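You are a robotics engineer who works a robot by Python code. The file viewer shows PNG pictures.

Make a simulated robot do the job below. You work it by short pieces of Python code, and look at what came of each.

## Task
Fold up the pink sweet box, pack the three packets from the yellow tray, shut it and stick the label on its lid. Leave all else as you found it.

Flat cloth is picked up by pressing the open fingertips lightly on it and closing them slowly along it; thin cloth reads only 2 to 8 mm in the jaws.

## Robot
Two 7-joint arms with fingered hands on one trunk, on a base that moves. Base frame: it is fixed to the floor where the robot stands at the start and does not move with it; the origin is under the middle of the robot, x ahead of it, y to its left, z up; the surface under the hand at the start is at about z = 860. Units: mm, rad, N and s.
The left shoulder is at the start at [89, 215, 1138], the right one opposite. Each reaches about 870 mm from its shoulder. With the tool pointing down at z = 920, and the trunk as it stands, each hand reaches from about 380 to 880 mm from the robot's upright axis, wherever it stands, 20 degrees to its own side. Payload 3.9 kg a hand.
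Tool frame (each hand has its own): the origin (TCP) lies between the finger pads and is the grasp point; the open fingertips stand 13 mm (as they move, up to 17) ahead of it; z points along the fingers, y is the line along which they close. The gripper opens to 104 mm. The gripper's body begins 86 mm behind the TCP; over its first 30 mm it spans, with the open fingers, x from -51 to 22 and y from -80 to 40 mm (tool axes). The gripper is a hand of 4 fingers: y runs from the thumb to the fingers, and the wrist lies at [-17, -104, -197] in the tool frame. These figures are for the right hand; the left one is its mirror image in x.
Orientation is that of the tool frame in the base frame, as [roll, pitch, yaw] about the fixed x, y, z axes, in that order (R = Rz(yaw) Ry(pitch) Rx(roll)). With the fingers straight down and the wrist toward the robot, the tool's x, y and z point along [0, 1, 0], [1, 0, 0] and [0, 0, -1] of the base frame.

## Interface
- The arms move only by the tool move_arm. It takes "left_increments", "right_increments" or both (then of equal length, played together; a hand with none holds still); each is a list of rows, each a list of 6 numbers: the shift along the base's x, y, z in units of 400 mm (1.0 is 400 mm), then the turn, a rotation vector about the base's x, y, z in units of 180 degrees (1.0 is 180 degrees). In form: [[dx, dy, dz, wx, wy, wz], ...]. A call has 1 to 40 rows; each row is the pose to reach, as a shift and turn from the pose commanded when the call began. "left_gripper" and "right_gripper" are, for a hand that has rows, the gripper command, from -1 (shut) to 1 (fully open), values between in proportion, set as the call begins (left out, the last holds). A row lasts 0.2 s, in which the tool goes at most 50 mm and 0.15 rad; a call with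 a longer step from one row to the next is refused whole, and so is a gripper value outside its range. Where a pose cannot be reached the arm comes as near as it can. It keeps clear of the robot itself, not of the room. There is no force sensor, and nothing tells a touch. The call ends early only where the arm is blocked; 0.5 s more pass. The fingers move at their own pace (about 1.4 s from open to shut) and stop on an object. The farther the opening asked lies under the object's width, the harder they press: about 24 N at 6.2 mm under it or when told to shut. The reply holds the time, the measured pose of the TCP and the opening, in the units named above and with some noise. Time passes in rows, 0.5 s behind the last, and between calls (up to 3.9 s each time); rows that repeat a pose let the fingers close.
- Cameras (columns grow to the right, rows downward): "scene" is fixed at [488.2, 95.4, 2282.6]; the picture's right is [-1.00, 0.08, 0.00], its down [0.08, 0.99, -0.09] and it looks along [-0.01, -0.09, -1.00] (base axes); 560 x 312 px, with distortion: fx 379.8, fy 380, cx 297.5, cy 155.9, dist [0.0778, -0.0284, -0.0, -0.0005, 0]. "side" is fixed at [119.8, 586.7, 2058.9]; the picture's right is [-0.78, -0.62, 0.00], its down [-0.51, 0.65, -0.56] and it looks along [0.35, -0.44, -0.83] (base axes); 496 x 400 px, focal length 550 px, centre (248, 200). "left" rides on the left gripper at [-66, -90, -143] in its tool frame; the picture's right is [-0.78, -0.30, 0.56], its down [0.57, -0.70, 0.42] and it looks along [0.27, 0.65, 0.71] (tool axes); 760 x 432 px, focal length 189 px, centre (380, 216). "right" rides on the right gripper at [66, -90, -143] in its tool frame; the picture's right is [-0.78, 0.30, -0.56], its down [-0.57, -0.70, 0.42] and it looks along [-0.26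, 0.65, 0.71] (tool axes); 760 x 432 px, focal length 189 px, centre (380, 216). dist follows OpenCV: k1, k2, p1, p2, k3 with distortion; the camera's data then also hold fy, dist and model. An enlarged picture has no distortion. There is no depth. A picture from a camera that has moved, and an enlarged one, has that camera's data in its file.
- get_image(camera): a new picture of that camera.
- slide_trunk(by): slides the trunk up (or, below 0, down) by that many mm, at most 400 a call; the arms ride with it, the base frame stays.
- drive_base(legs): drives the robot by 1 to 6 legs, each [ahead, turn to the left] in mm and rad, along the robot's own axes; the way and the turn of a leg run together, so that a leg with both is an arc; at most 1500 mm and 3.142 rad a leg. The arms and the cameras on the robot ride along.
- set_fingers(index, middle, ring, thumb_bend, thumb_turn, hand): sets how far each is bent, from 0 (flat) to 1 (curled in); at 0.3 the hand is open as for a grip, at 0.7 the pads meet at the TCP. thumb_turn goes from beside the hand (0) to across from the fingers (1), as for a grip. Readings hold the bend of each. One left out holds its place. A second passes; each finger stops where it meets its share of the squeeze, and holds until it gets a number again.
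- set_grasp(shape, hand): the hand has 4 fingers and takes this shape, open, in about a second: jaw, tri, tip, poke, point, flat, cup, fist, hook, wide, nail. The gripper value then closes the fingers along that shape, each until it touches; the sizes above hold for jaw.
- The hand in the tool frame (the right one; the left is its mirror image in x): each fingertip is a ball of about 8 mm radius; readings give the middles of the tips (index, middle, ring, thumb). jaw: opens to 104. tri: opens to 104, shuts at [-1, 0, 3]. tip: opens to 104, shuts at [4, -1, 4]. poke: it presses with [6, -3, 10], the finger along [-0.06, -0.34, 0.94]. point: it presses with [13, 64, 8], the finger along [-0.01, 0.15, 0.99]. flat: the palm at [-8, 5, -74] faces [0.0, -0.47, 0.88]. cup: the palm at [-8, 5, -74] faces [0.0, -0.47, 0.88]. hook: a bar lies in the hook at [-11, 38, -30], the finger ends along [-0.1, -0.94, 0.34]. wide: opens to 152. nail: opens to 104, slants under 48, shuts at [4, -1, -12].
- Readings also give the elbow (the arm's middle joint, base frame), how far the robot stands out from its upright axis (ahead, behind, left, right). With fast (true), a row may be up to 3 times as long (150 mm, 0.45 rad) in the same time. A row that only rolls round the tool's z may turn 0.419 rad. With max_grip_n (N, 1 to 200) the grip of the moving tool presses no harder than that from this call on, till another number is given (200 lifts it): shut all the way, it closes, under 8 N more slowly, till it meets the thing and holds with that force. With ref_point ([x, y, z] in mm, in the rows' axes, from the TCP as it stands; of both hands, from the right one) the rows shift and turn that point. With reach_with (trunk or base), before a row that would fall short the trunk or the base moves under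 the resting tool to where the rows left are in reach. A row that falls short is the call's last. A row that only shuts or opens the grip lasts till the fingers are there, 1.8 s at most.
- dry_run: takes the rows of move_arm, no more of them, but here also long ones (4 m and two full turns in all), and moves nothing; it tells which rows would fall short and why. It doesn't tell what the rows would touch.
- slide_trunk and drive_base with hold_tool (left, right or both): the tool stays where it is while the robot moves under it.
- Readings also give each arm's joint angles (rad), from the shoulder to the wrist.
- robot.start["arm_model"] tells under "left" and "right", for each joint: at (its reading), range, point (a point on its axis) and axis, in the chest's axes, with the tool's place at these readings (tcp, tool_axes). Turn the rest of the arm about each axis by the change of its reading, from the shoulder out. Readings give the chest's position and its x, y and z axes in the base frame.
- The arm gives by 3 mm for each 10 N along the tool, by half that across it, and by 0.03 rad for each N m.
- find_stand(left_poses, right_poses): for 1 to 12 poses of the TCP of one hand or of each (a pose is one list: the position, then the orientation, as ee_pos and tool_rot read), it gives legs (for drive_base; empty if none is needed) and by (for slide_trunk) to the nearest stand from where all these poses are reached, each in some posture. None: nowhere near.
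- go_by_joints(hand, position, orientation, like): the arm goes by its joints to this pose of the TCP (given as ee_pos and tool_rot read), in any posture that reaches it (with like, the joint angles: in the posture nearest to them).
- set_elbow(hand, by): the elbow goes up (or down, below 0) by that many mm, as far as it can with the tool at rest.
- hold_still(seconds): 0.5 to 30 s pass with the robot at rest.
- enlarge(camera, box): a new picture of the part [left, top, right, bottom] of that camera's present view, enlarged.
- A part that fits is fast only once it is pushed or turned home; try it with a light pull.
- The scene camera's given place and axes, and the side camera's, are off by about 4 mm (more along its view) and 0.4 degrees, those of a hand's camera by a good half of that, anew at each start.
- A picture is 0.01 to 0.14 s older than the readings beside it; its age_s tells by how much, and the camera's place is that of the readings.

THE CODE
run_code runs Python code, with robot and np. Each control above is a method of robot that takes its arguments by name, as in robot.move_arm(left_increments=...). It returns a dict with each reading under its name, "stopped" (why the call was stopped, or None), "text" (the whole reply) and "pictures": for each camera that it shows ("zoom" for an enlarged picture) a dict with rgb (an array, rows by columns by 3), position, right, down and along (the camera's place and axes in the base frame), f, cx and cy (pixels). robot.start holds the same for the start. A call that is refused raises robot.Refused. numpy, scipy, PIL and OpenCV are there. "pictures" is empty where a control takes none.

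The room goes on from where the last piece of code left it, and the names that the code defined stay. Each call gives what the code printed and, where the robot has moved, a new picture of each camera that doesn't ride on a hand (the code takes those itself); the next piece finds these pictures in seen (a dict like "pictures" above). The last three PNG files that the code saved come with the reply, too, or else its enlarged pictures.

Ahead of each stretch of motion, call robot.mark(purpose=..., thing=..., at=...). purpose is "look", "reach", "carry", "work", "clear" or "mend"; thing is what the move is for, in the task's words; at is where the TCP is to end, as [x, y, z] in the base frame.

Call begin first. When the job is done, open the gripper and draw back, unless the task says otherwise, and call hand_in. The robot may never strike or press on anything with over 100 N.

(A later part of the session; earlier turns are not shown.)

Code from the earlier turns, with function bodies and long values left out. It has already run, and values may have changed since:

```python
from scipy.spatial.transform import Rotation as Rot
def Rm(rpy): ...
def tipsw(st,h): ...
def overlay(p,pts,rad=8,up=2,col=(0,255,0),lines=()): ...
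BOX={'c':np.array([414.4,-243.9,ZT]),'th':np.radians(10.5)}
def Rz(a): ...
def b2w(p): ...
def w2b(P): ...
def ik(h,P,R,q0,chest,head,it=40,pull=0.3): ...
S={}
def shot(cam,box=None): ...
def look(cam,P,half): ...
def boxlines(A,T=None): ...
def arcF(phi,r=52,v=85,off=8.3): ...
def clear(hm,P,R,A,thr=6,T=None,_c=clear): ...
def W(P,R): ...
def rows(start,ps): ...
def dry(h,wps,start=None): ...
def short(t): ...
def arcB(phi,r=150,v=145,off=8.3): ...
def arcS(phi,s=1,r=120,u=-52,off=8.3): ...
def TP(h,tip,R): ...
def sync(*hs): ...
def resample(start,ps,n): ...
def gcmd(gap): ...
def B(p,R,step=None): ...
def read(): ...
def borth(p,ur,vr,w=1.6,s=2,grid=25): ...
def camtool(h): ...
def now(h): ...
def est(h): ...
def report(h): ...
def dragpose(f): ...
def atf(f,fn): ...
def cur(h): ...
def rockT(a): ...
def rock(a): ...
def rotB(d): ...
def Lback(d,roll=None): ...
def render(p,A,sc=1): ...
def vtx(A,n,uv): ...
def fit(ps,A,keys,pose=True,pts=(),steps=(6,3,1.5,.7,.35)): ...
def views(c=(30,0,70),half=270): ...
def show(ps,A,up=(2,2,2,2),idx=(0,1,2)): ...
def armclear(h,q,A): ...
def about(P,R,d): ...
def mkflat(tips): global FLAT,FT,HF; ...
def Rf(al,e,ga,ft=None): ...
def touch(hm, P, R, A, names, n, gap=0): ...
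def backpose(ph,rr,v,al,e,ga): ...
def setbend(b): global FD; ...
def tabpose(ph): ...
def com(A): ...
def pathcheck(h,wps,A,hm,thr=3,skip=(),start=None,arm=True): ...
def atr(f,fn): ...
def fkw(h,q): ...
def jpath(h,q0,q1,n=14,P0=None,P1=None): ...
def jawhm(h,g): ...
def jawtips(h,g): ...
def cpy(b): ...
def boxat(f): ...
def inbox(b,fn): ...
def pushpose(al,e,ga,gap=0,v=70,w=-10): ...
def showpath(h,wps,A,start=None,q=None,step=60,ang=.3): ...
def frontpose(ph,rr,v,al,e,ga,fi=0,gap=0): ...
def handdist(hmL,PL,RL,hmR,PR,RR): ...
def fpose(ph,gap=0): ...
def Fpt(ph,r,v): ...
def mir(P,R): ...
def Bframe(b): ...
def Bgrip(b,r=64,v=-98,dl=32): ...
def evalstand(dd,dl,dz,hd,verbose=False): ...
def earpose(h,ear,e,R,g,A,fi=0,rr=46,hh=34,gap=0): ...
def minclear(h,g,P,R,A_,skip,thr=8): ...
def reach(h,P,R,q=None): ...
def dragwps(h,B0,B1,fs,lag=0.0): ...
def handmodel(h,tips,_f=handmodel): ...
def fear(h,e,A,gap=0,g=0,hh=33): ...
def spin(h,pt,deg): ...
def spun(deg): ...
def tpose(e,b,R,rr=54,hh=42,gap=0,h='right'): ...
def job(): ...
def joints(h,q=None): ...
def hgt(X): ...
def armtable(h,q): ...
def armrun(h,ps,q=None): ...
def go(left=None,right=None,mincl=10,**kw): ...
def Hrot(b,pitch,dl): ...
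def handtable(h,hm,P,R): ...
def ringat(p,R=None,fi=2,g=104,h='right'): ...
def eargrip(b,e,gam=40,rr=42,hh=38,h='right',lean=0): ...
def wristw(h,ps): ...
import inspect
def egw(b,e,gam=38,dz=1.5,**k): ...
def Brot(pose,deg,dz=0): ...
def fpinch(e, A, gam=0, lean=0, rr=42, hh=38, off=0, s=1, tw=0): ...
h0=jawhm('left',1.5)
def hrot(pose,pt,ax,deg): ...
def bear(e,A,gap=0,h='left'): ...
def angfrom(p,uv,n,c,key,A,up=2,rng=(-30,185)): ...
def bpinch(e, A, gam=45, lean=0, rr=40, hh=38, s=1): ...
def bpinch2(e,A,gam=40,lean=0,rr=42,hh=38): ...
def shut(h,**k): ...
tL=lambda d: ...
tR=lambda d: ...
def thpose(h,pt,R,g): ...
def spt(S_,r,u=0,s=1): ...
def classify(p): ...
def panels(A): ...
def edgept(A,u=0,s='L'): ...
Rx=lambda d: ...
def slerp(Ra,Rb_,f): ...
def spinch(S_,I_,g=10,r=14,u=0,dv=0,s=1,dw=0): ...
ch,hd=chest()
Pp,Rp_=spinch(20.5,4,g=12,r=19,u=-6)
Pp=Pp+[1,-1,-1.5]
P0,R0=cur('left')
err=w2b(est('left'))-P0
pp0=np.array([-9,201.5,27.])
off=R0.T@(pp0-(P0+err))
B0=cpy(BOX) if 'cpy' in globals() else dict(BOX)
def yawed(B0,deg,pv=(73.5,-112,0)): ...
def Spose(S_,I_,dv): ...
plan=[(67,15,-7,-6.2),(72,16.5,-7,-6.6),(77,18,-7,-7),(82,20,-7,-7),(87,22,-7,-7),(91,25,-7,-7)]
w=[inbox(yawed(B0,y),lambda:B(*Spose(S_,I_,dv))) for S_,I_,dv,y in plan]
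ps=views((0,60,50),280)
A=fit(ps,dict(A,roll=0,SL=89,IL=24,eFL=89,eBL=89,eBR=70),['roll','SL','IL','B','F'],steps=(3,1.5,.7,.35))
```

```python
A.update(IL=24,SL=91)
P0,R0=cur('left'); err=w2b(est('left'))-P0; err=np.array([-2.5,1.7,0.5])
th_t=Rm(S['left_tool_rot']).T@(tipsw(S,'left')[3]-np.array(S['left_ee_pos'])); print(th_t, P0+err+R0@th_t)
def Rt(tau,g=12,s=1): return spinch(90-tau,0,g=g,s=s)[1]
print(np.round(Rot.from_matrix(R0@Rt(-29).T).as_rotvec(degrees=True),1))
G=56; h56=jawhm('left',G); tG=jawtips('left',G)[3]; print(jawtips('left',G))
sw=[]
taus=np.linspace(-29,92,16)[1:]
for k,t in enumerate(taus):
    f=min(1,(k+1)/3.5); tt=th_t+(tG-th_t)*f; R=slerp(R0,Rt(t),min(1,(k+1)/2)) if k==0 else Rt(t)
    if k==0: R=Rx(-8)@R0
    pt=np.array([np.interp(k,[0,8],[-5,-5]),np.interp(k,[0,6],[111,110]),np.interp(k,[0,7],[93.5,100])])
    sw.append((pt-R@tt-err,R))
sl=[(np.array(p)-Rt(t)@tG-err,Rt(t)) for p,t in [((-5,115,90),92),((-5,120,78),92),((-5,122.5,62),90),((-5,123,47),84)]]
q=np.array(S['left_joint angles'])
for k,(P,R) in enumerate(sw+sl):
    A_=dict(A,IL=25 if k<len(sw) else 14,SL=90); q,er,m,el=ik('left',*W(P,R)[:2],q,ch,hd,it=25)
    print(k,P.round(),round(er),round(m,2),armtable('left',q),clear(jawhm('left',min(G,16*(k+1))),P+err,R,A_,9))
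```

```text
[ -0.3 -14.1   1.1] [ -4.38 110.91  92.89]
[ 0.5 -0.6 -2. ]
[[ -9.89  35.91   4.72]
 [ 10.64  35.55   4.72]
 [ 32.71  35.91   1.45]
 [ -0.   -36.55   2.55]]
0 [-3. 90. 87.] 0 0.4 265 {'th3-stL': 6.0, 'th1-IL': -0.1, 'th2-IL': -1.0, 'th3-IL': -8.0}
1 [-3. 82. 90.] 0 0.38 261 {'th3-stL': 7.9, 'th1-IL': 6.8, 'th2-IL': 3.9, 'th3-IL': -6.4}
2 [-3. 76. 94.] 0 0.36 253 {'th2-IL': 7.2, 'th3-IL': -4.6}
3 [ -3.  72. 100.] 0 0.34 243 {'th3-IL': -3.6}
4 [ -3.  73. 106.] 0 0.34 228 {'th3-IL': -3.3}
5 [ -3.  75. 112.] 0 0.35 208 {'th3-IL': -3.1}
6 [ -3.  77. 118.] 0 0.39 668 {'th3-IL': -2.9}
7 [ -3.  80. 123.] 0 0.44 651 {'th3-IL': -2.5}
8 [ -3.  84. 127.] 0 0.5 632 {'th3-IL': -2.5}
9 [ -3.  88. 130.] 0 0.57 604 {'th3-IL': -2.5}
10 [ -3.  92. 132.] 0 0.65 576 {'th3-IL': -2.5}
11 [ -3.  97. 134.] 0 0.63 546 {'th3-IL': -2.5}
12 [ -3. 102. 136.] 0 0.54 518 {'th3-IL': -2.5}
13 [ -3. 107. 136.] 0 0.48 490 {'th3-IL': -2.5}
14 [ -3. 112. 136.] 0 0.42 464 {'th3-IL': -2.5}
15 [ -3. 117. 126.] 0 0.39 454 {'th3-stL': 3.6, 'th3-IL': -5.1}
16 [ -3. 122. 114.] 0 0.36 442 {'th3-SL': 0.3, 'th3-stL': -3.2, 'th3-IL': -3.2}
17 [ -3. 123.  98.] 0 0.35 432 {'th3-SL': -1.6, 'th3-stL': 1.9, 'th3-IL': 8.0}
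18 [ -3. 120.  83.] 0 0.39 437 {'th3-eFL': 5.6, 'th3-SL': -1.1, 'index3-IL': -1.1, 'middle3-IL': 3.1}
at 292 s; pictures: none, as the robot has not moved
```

```python
robot.mark(purpose='reach',thing='left inner wall of the pink sweet box',at=b2w(sl[-1][0]).tolist())
go(left=[B(*p) for p in sw],lg=G,ang=0.148)
ps=views((0,60,50),280)
A=fit(ps,dict(A,SL=88,IL=25),['roll','SL','IL','B','F'],steps=(3,1.5,.7,.35))
report('left'); report('right')
show(ps,A,up=(2,2,2,2),idx=(0,2,3))
```

```text
left arm over table 208 margin 0.35
t 295.3 rows 16
left tcp [ -4.9 116.4 135.7] err [-1.9  4.4 -0.3] [-0.5 -0.1  0.4] gap 58.3 tips [[-14.1, 111.3, 172.1], [6.9, 116.2, 171.5], [26.9, 125.6, 171.5], [-3.9, 111.9, 95.2]] q [ 0.08  0.21 -0.04  1.42  2.48 -1.5  -1.73]
{'B': 75.4, 'lid': 0.0, 'wL': 17, 'wR': 0, 'tuck': 0, 'SL': 92.8, 'SR': 0, 'F': 70.3, 'eFL': 89, 'eFR': 58, 'eBR': 70, 'eBL': 89, 'IL': 8.5, 'roll': 0.0} shift [-9.2 -5.6  0. ] dth 4.95 edge u -6.6
left tcp [ 14.8 121.2 135.7] err [-1.5  4.5 -0.3] [-0.5 -0.   0.4] gap 58.3 tips [[5.2, 116.9, 172.1], [26.5, 119.9, 171.5], [47.3, 127.6, 171.5], [15.4, 116.6, 95.2]] q [ 0.08  0.21 -0.04  1.42  2.48 -1.5  -1.73]
right tcp [  43.  -121.    46.2] err [-1.9  0.4 -0.6] [ 0.1 -0.1 -0.5] gap 0.0 tips [[37.6, -117.4, 39.8], [52.0, -113.5, 48.7], [68.6, -110.9, 60.1], [46.2, -128.5, 43.4]] q [ 0.6   1.35 -1.13  1.71 -0.83  0.68  0.99]
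at 295 s; pictures: scene, side, a.png, b.png, c.png
```

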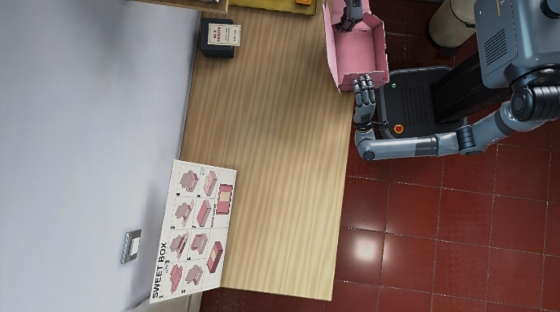

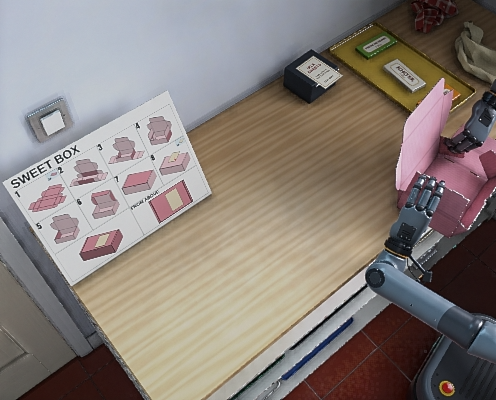

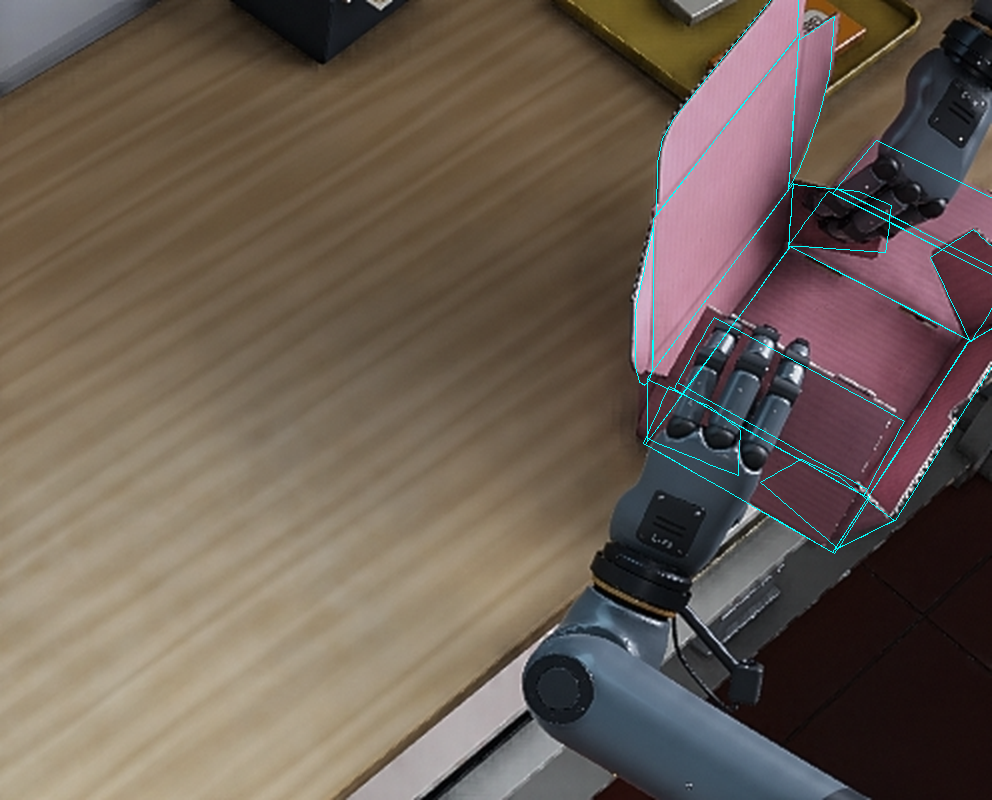

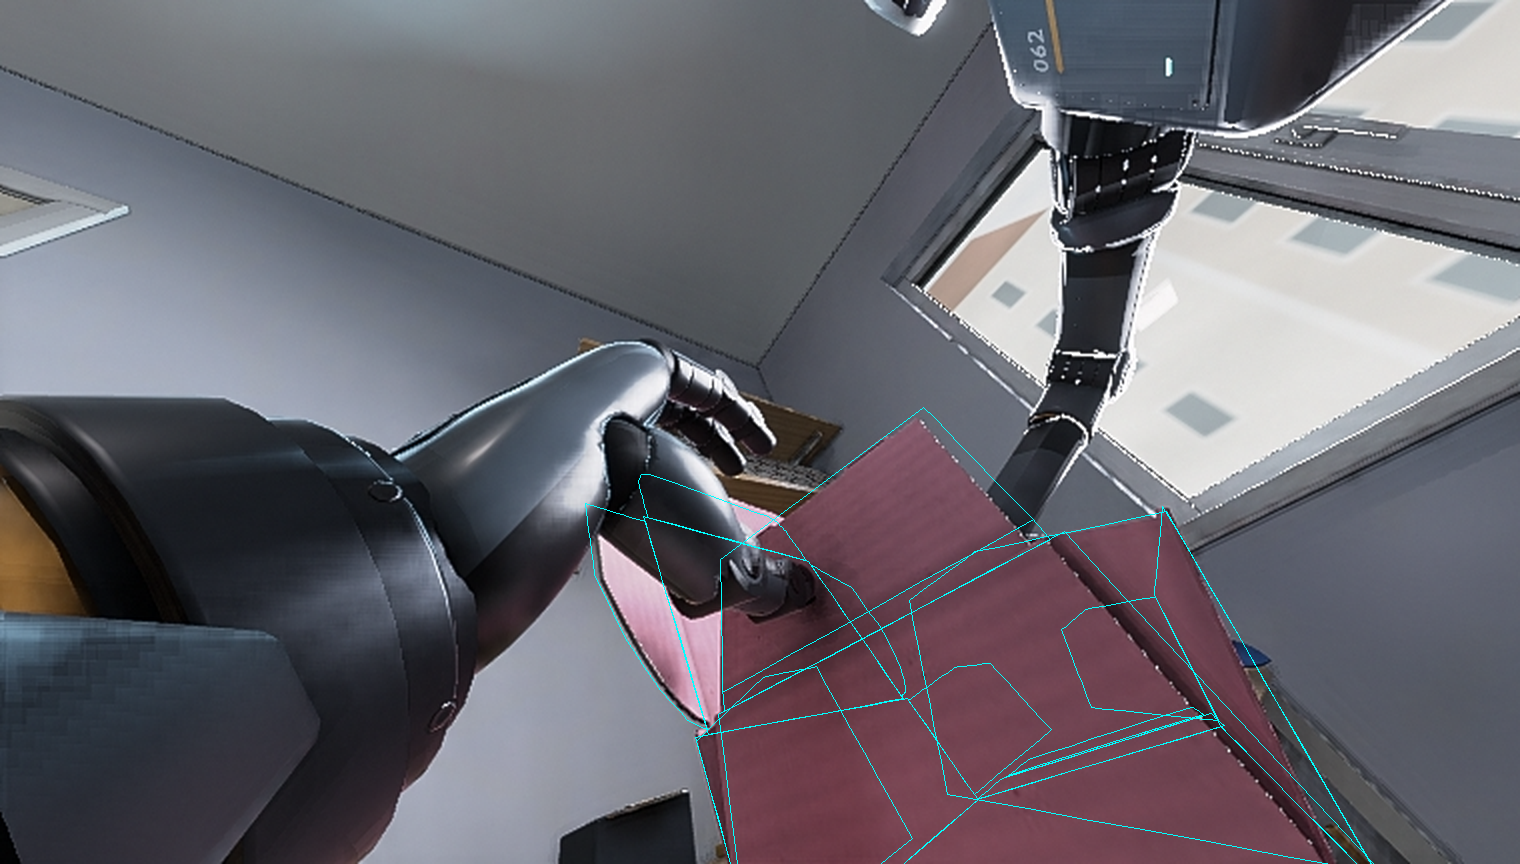

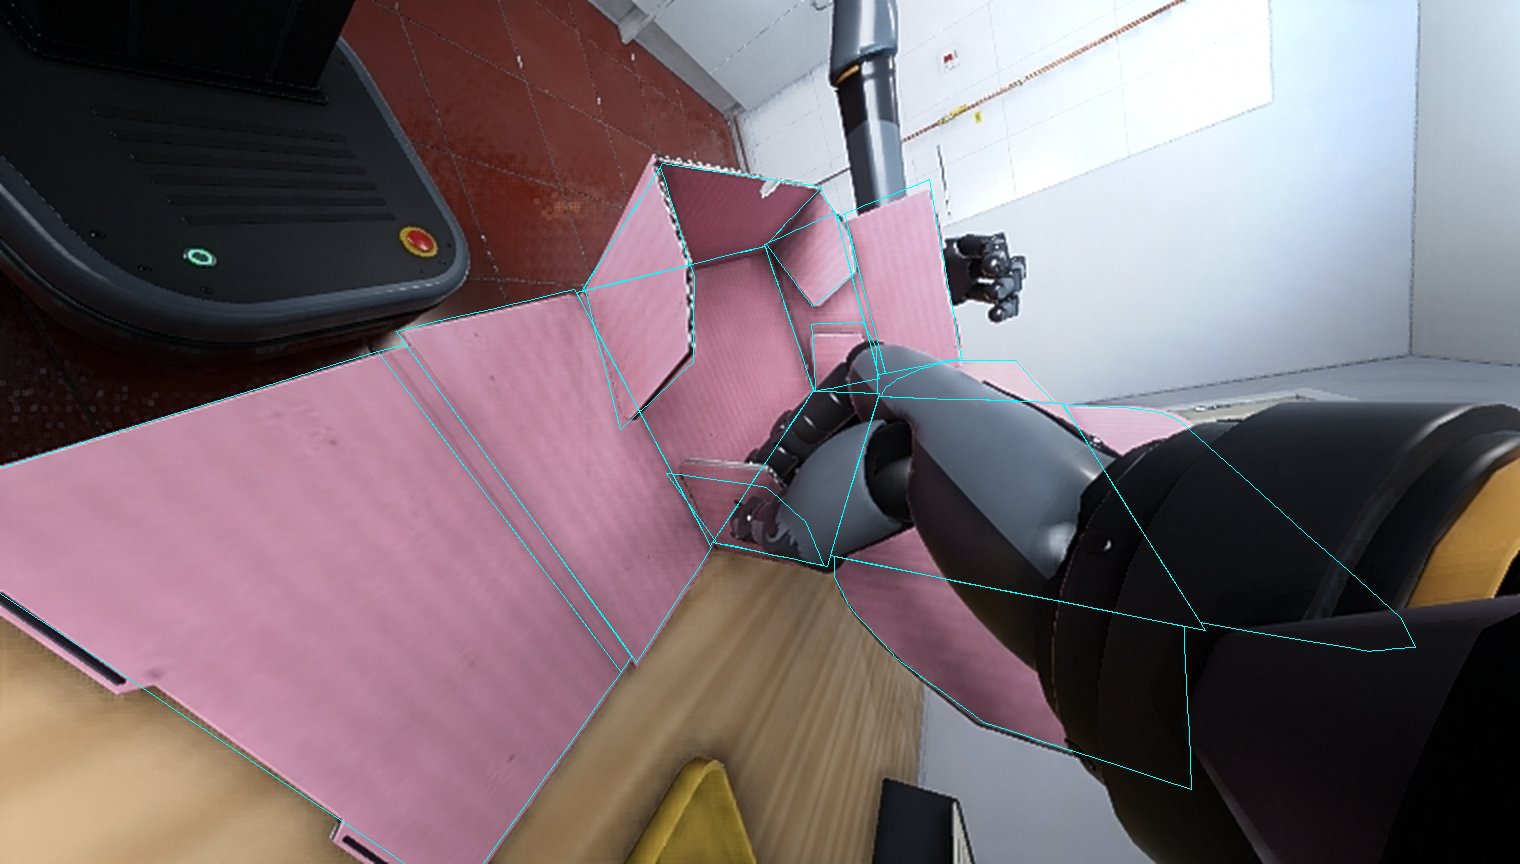

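```python
tG=Rm(S['left_tool_rot']).T@(tipsw(S,'left')[3]-np.array(S['left_ee_pos'])); print(tG)
err=np.array([-1.8,3.0,0])
def TP(p,t,g=12): R=Rt(t,g); return np.array(p,float)-R@tG-err,R
P0,R0=cur('left'); print(P0,TP((15,117,95),92)[0],np.round(Rot.from_matrix(R0@Rt(92).T).as_rotvec(degrees=True),1))
seq=[((16,121,84),92,9),((17,124,72),91,9),((18,125,59),88,9),((19,125,48),82,9),((19,125,45),75,9),((19,125,45),68,9),((19,125,45),61,9)]
w=[TP(*s) for s in seq]
for (P,R),I_ in zip(w,(8,8,8,12,22,33,45)): print(P.round(),clear(h56,P+err,R,dict(A,SL=90,IL=I_),8))
robot.mark(purpose='work',thing='left inner wall of the pink sweet box',at=b2w((12,111,32)).tolist())
go(left=[B(*p) for p in w])
ps=views((0,60,50),280)
A=fit(ps,dict(A,SL=89,IL=45),['roll','SL','IL','B','F'],steps=(3,1.5,.7,.35))
report('left'); report('right')
show(ps,A,up=(2,2,2,2),idx=(0,2,3))
```

```text
[  0.3 -40.6   2.9]
[ 16.3  116.68 135.94] [ 15.9  118.19 135.48] [-0.  0. -5.]
[ 17. 122. 124.] {'th3-stL': 3.9, 'th3-IL': -0.7}
[ 18. 125. 113.] {'th3-eBL': 4.5, 'th3-SL': 2.1, 'th3-stL': 0.7, 'th3-IL': 0.8}
[ 19. 123. 100.] {'th3-eBL': 2.8, 'th3-SL': 1.1, 'th3-stL': 3.2, 'index3-IL': 4.1, 'middle3-IL': 7.3}
[ 20. 119.  89.] {'th3-eBL': 2.5, 'th3-SL': 0.6, 'index3-IL': -2.0, 'middle3-IL': 1.2, 'ring3-IL': 7.9}
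[ 20. 114.  85.] {'th3-eBL': 2.0, 'th3-SL': 0.1, 'index3-IL': -3.9, 'middle3-IL': -0.7, 'ring3-IL': 6.0}
[ 20. 109.  84.] {'th3-eBL': 1.5, 'th3-SL': -0.3, 'index3-IL': -4.4, 'middle3-IL': -1.3, 'ring3-IL': 5.4}
[ 20. 105.  82.] {'th3-eBL': 1.1, 'th3-SL': -0.8, 'index3-IL': -3.9, 'middle3-IL': -0.9, 'ring3-IL': 5.7}
left arm over table 440 margin 0.4
t 297.2 rows 7
left tcp [ 18.7 106.8  83.1] err [-1.3  2.   1.2] [-0.2  0.1 -0.2] gap 53.6 tips [[8.9, 85.4, 113.3], [30.2, 88.5, 112.0], [51.0, 94.3, 117.5], [19.0, 120.4, 52.7]] q [ 0.06  0.42 -0.2   1.7   2.13 -1.19 -1.61]
{'B': 75.4, 'lid': 0.0, 'wL': 17, 'wR': 0, 'tuck': 0, 'SL': 98.0, 'SR': 0, 'F': 68.8, 'eFL': 89, 'eFR': 58, 'eBR': 70, 'eBL': 89, 'IL': 25.5, 'roll': -0.3} shift [-2.8 -2.   0. ] dth 1.64 edge u -4.3
left tcp [ 24.5 108.1  82.5] err [-1.4  2.   0.6] [-0.2  0.1 -0.2] gap 53.6 tips [[14.1, 86.9, 112.7], [35.4, 89.5, 111.5], [56.4, 94.6, 116.9], [25.2, 121.6, 52.2]] q [ 0.06  0.42 -0.2   1.7   2.13 -1.19 -1.61]
right tcp [  42.3 -119.9   46.5] err [-2.   0.9 -0.3] [ 0.2 -0.2 -0.5] gap 0.0 tips [[37.0, -116.1, 40.1], [51.5, -112.6, 49.0], [67.3, -110.1, 60.4], [45.3, -127.4, 43.7]] q [ 0.6   1.35 -1.13  1.71 -0.83  0.68  0.99]
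at 298 s; pictures: scene, side, a.png, b.png, c.png
```

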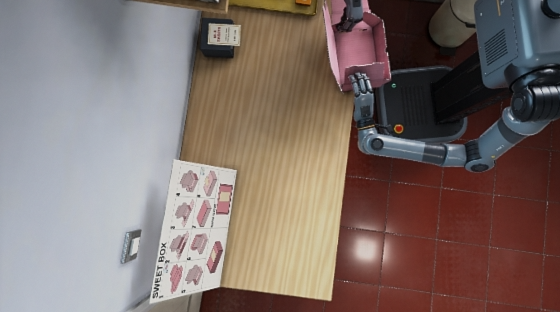

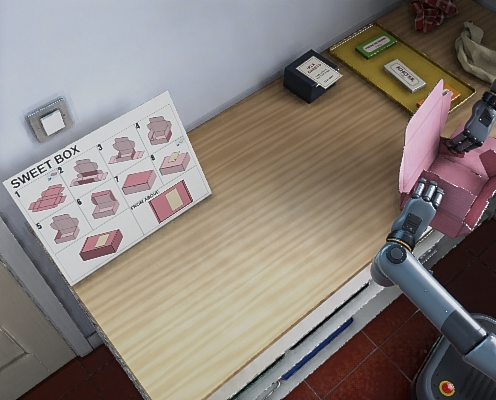

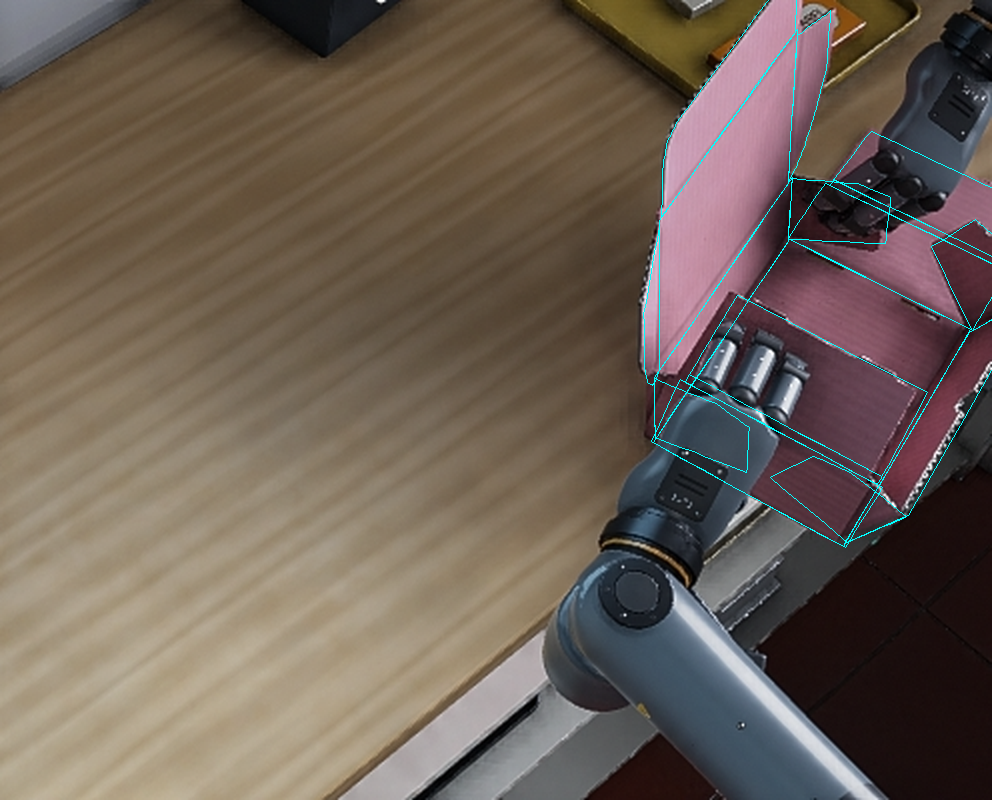

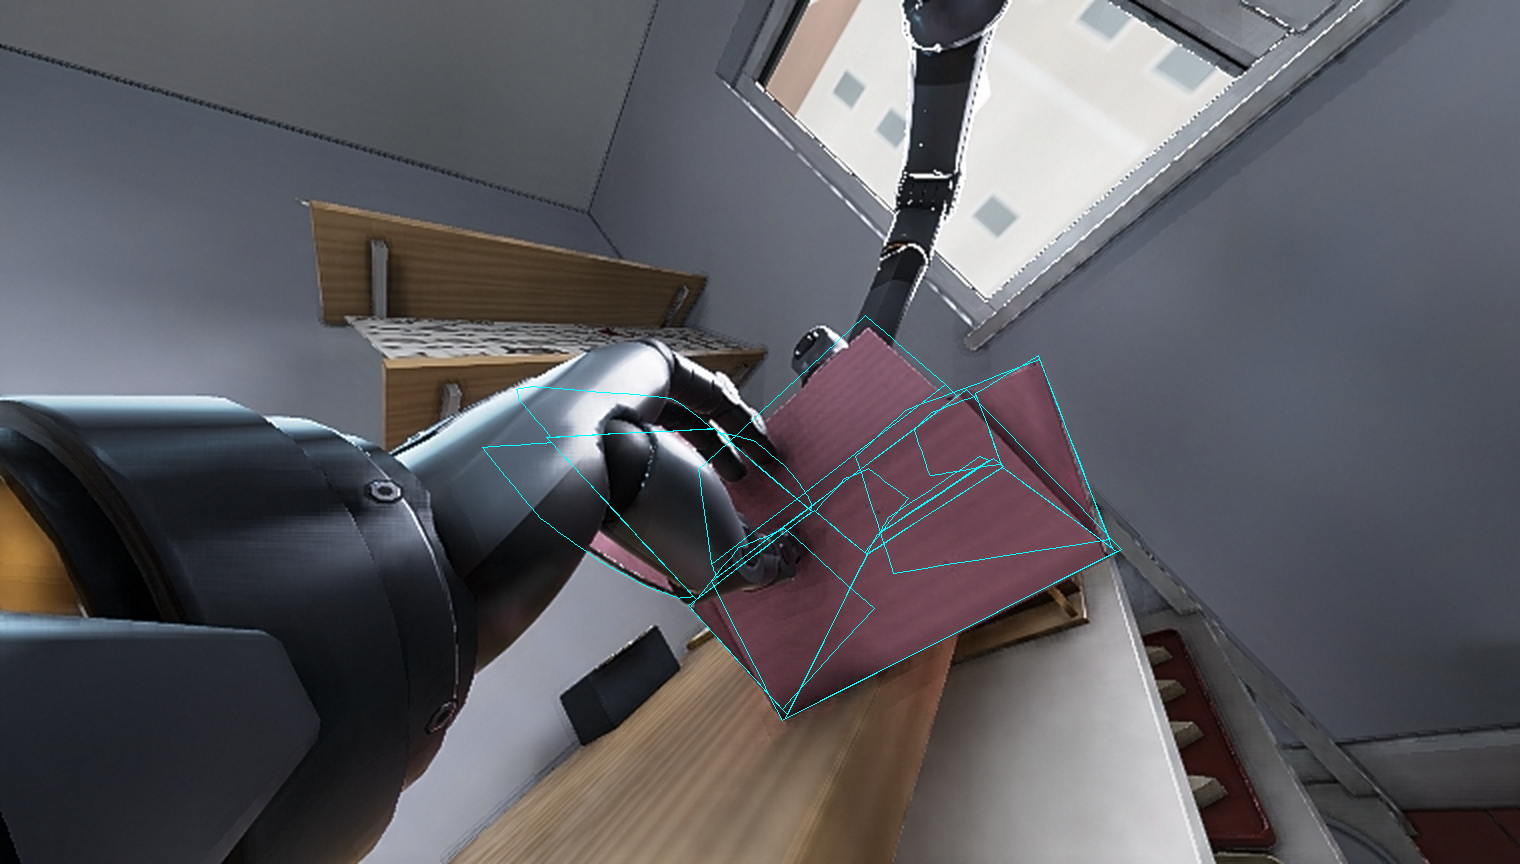

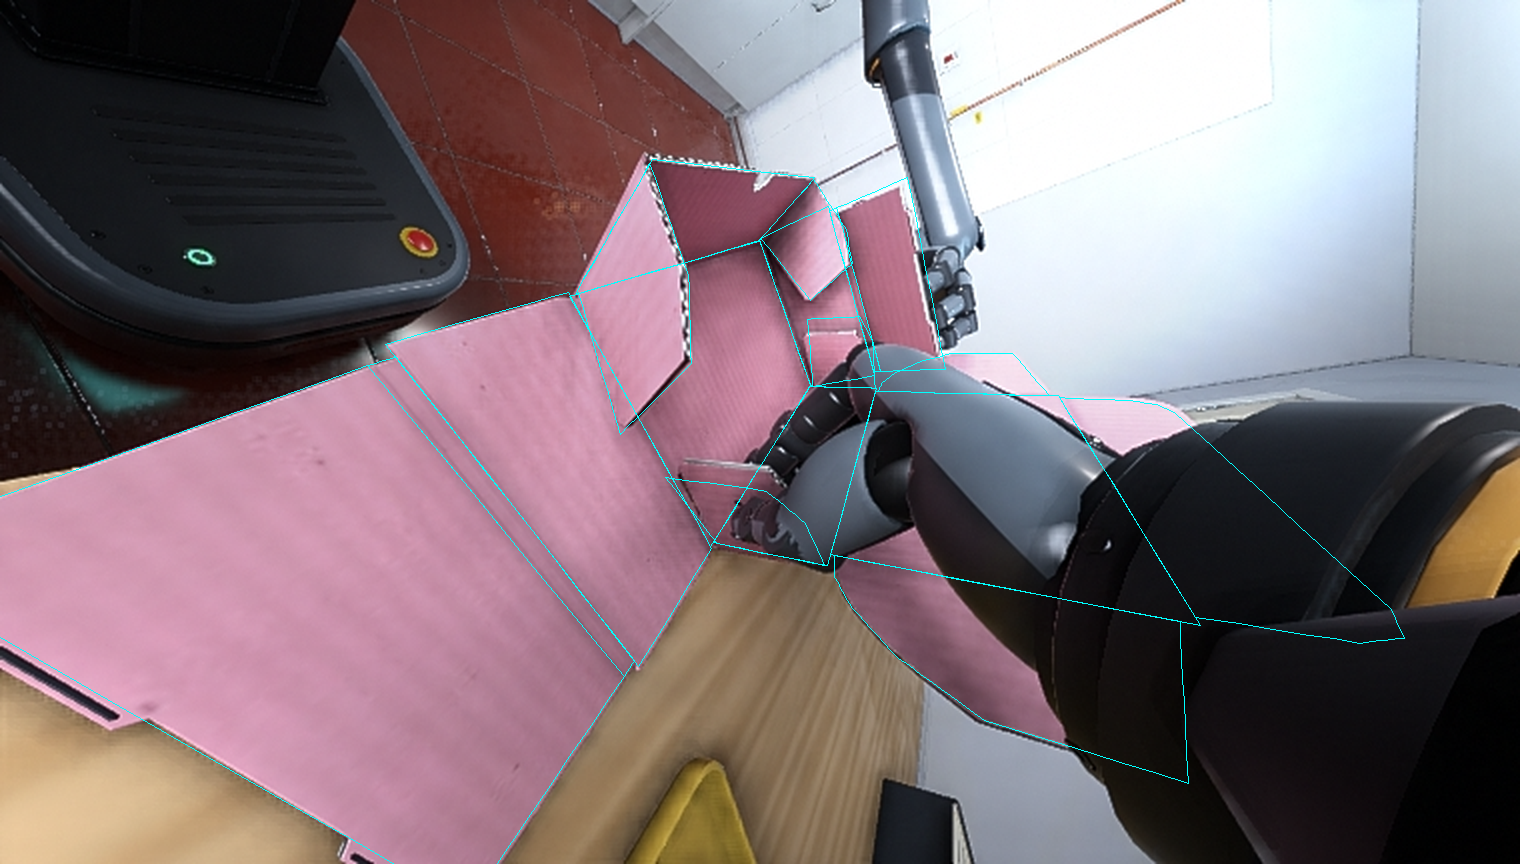

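```python
def tooltips(h): return (tipsw(S,h)-np.array(S[h+'_ee_pos']))@Rm(S[h+'_tool_rot'])
tt=tooltips('left'); print(tt.round(1)); tG=tt[3]; err=np.array([-1.4,2,0.6])
P0,R0=cur('left'); th0=P0+err+R0@tG; print(th0)
w=[]
for k,t in enumerate((6,12,18,24,30,36)):
    R=Rx(t)@R0; p=np.array([th0[0],np.interp(k,[0,3],[122.5,124.5]),np.interp(k,[0,4],[50,45])]); w.append((p-R@tG-err,R))
    print((w[-1][0]+err+tt@R.T).round().tolist())
GRc=cur('right')
wr=[Brot(GRc,d) for d in (3.5,7,9.5,10.5,10.5,10.5)]
go(left=[B(*p) for p in w],right=[B(*p) for p in wr])
ps=views((0,60,50),280)
A=fit(ps,dict(A,SL=92,IL=85,B=85,F=72,roll=0),['SL','IL','B','F'],steps=(3,1.5,.7,.35))
report('left'); report('right')
show(ps,A,up=(2,2,2,2),idx=(0,2,3))
```

```text
[[-10.3  36.8   2.7]
 [ 11.   34.2   3.8]
 [ 32.8  36.2  -0.6]
 [ -0.1 -33.1   2.7]]
[ 25.21 121.74  52.23]
[[14.0, 81.0, 106.0], [35.0, 84.0, 105.0], [56.0, 89.0, 111.0], [25.0, 122.0, 50.0]]
[[14.0, 76.0, 101.0], [35.0, 79.0, 100.0], [56.0, 83.0, 106.0], [25.0, 123.0, 49.0]]
[[14.0, 72.0, 94.0], [35.0, 75.0, 94.0], [56.0, 78.0, 101.0], [25.0, 124.0, 47.0]]
[[14.0, 68.0, 87.0], [35.0, 71.0, 87.0], [56.0, 73.0, 94.0], [25.0, 124.0, 46.0]]
[[14.0, 64.0, 80.0], [35.0, 67.0, 80.0], [56.0, 69.0, 87.0], [25.0, 124.0, 45.0]]
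[[14.0, 61.0, 73.0], [35.0, 64.0, 74.0], [56.0, 65.0, 81.0], [25.0, 124.0, 45.0]]
left arm over table 540 margin 0.5
right arm over table 97 margin 0.7
t 299.2 rows 6
left tcp [24.5 95.4 65. ] err [-1.4  1.7  4.1] [-1.  -0.2  0.1] gap 56.9 tips [[14.3, 61.6, 74.4], [35.8, 61.8, 78.6], [56.4, 64.6, 85.6], [25.7, 127.1, 46.0]] q [ 0.22  0.7  -0.53  2.03  1.48 -0.93 -0.99]
right tcp [  36.4 -120.1   41.4] err [-0.1  0.6  0.7] [ 0.   0.3 -0.5] gap 0.0 tips [[32.2, -116.3, 34.2], [45.0, -112.8, 45.5], [58.3, -109.1, 58.6], [39.8, -127.7, 39.2]] q [ 0.42  1.39 -1.03  1.82 -0.8   0.5   0.78]
{'B': 83.5, 'lid': 0.0, 'wL': 17, 'wR': 0, 'tuck': 0, 'SL': 99.4, 'SR': 0, 'F': 79.2, 'eFL': 89, 'eFR': 58, 'eBR': 70, 'eBL': 89, 'IL': 70.1, 'roll': 0} shift [-1.  -2.7  0. ] dth 0.8 edge u -4.0
left tcp [26.8 97.7 65. ] err [-1.4  1.7  4.2] [-1.  -0.2  0.1] gap 56.9 tips [[16.1, 64.1, 74.4], [37.7, 63.9, 78.7], [58.3, 66.5, 85.6], [28.5, 129.3, 46.1]] q [ 0.22  0.7  -0.53  2.03  1.48 -0.93 -0.99]
right tcp [  35.7 -118.    41.4] err [-0.   0.6  0.7] [ 0.   0.3 -0.5] gap 0.0 tips [[31.6, -114.1, 34.2], [44.5, -110.8, 45.5], [57.8, -107.3, 58.6], [39.0, -125.6, 39.2]] q [ 0.42  1.39 -1.03  1.82 -0.8   0.5   0.78]
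at 299 s; pictures: scene, side, a.png, b.png, c.png
```

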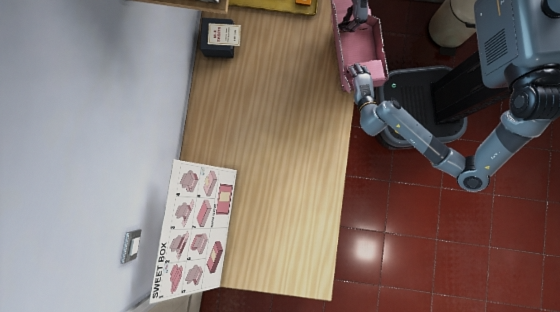

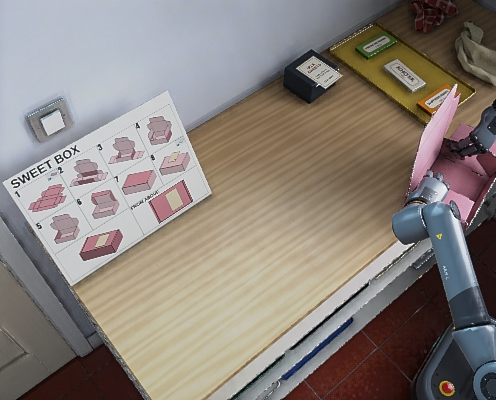

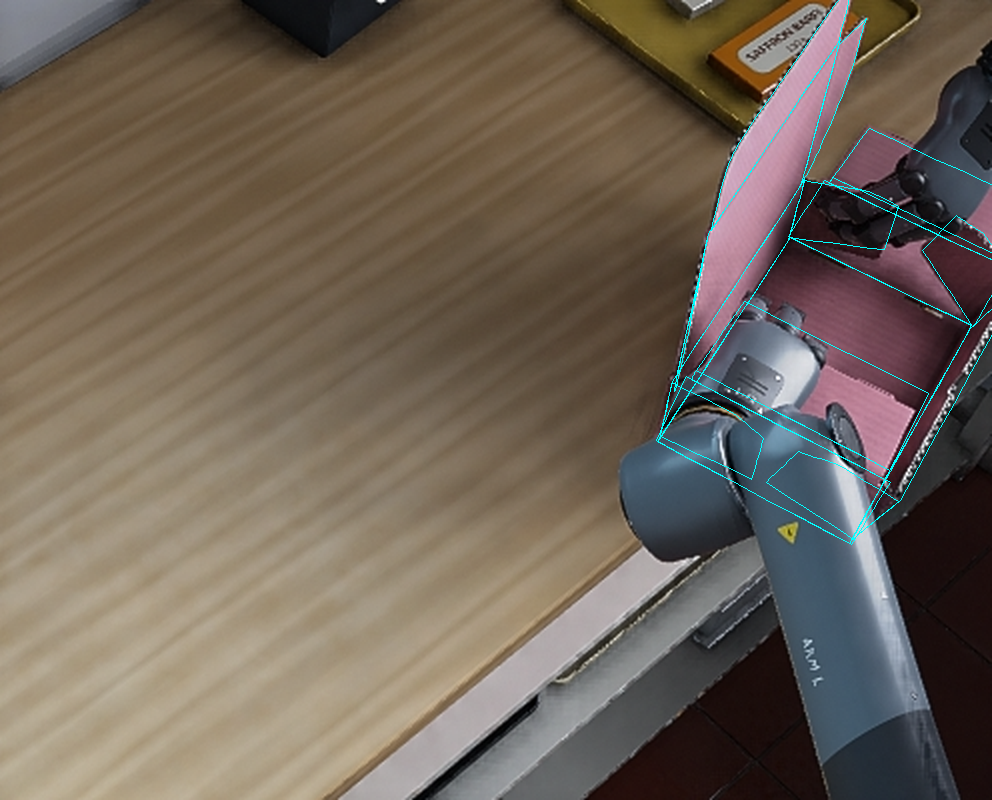

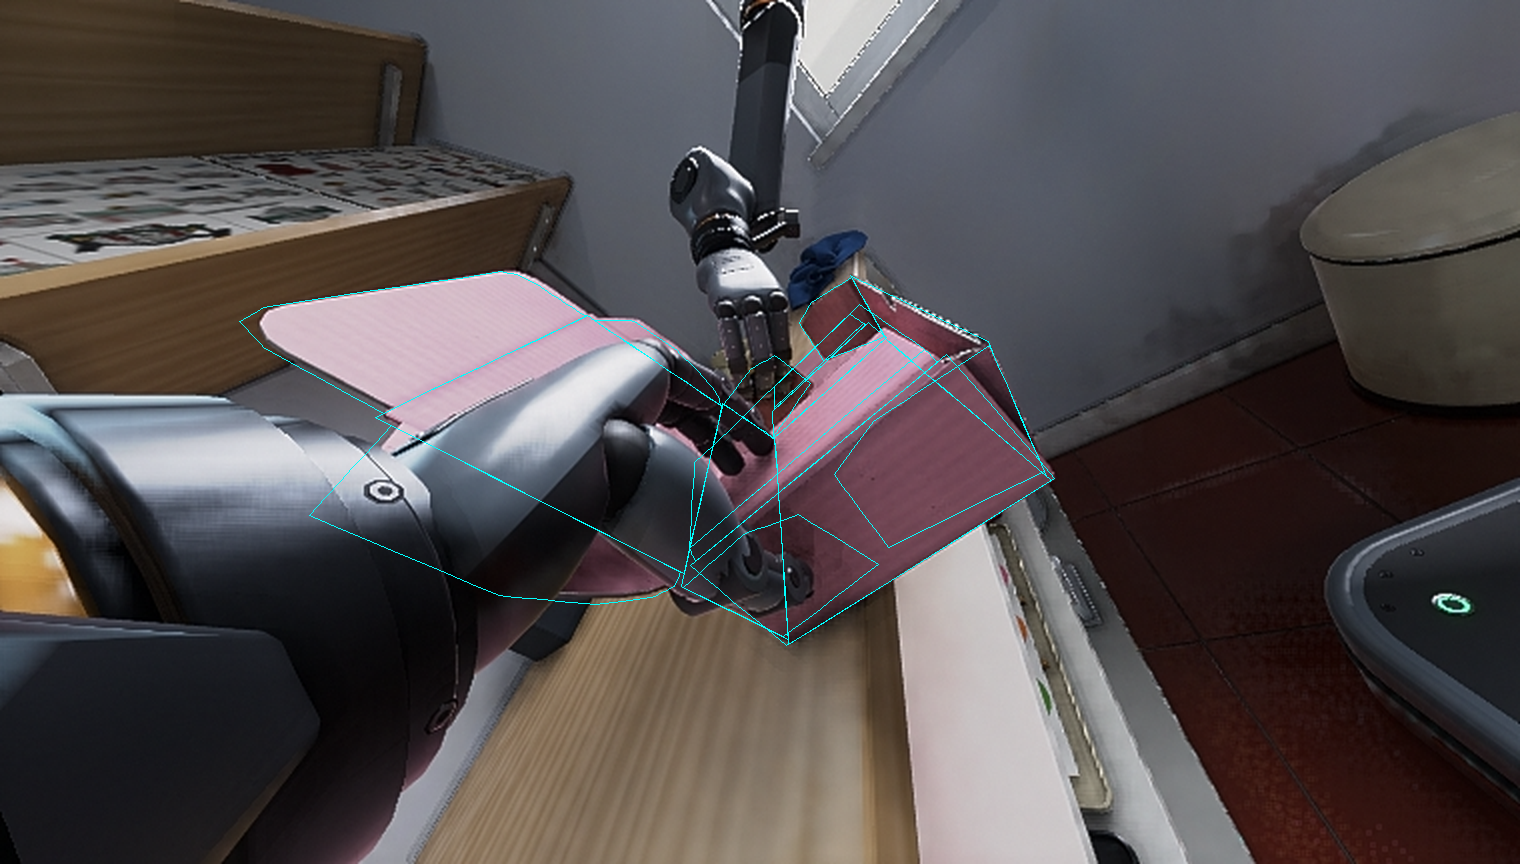

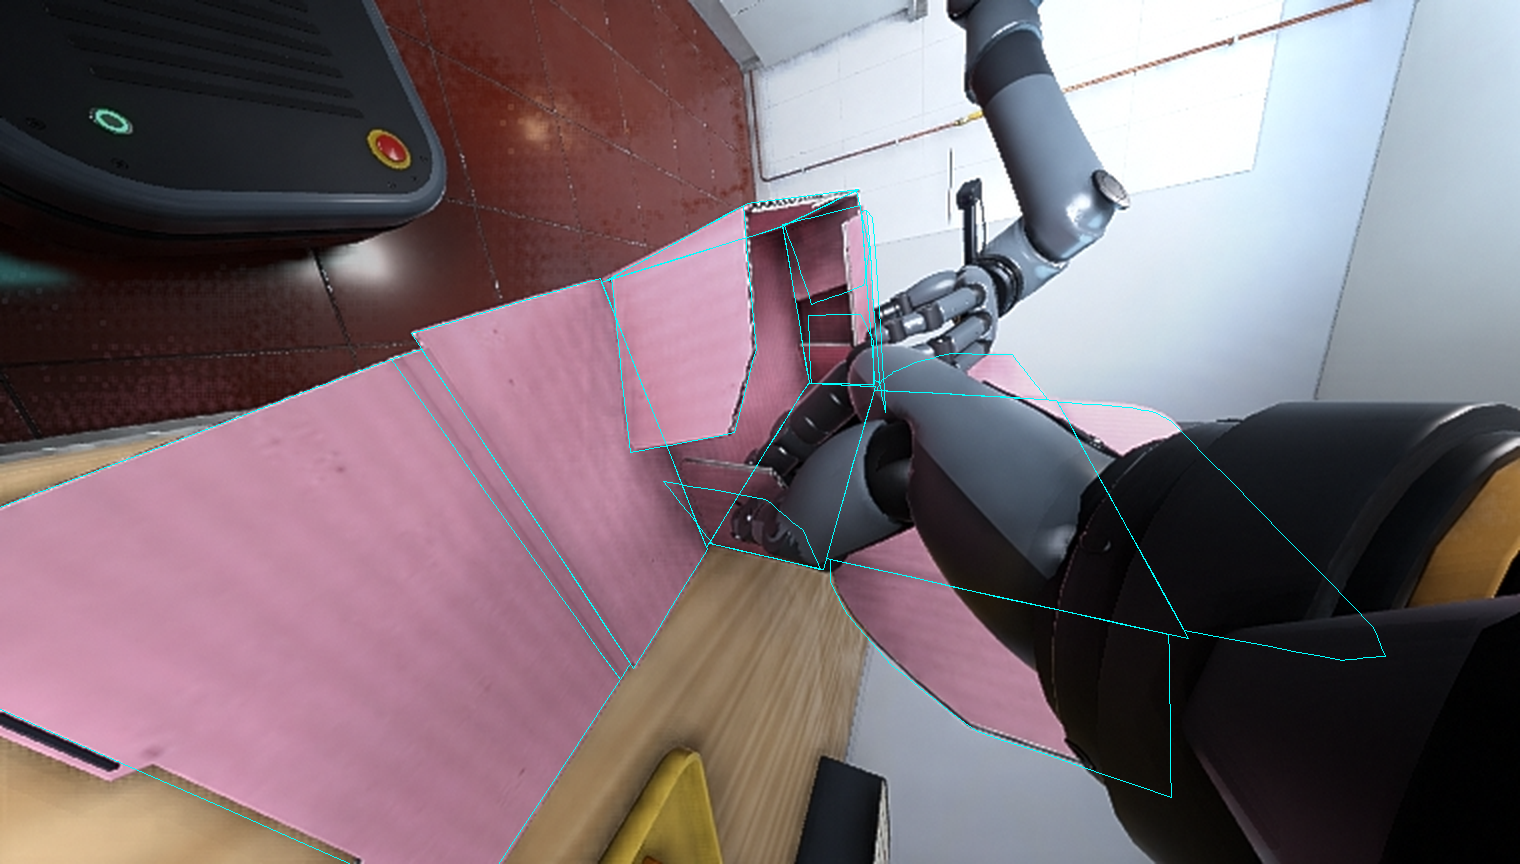

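```python
z1=shot('right',[360,80,500,220]); z2=shot('left',[330,130,560,330]); z3=look('scene',b2w((0,90,50)),110)
A_=dict(A,SL=101,IL=84,eFL=100,eBL=100,eBR=78)
for z,n in zip((z1,z2,z3),'abc'): overlay(z,[],up=2,lines=boxlines(A_)).save(n+'.png')
```

```text
at 299 s; pictures: a.png, b.png, c.png
```

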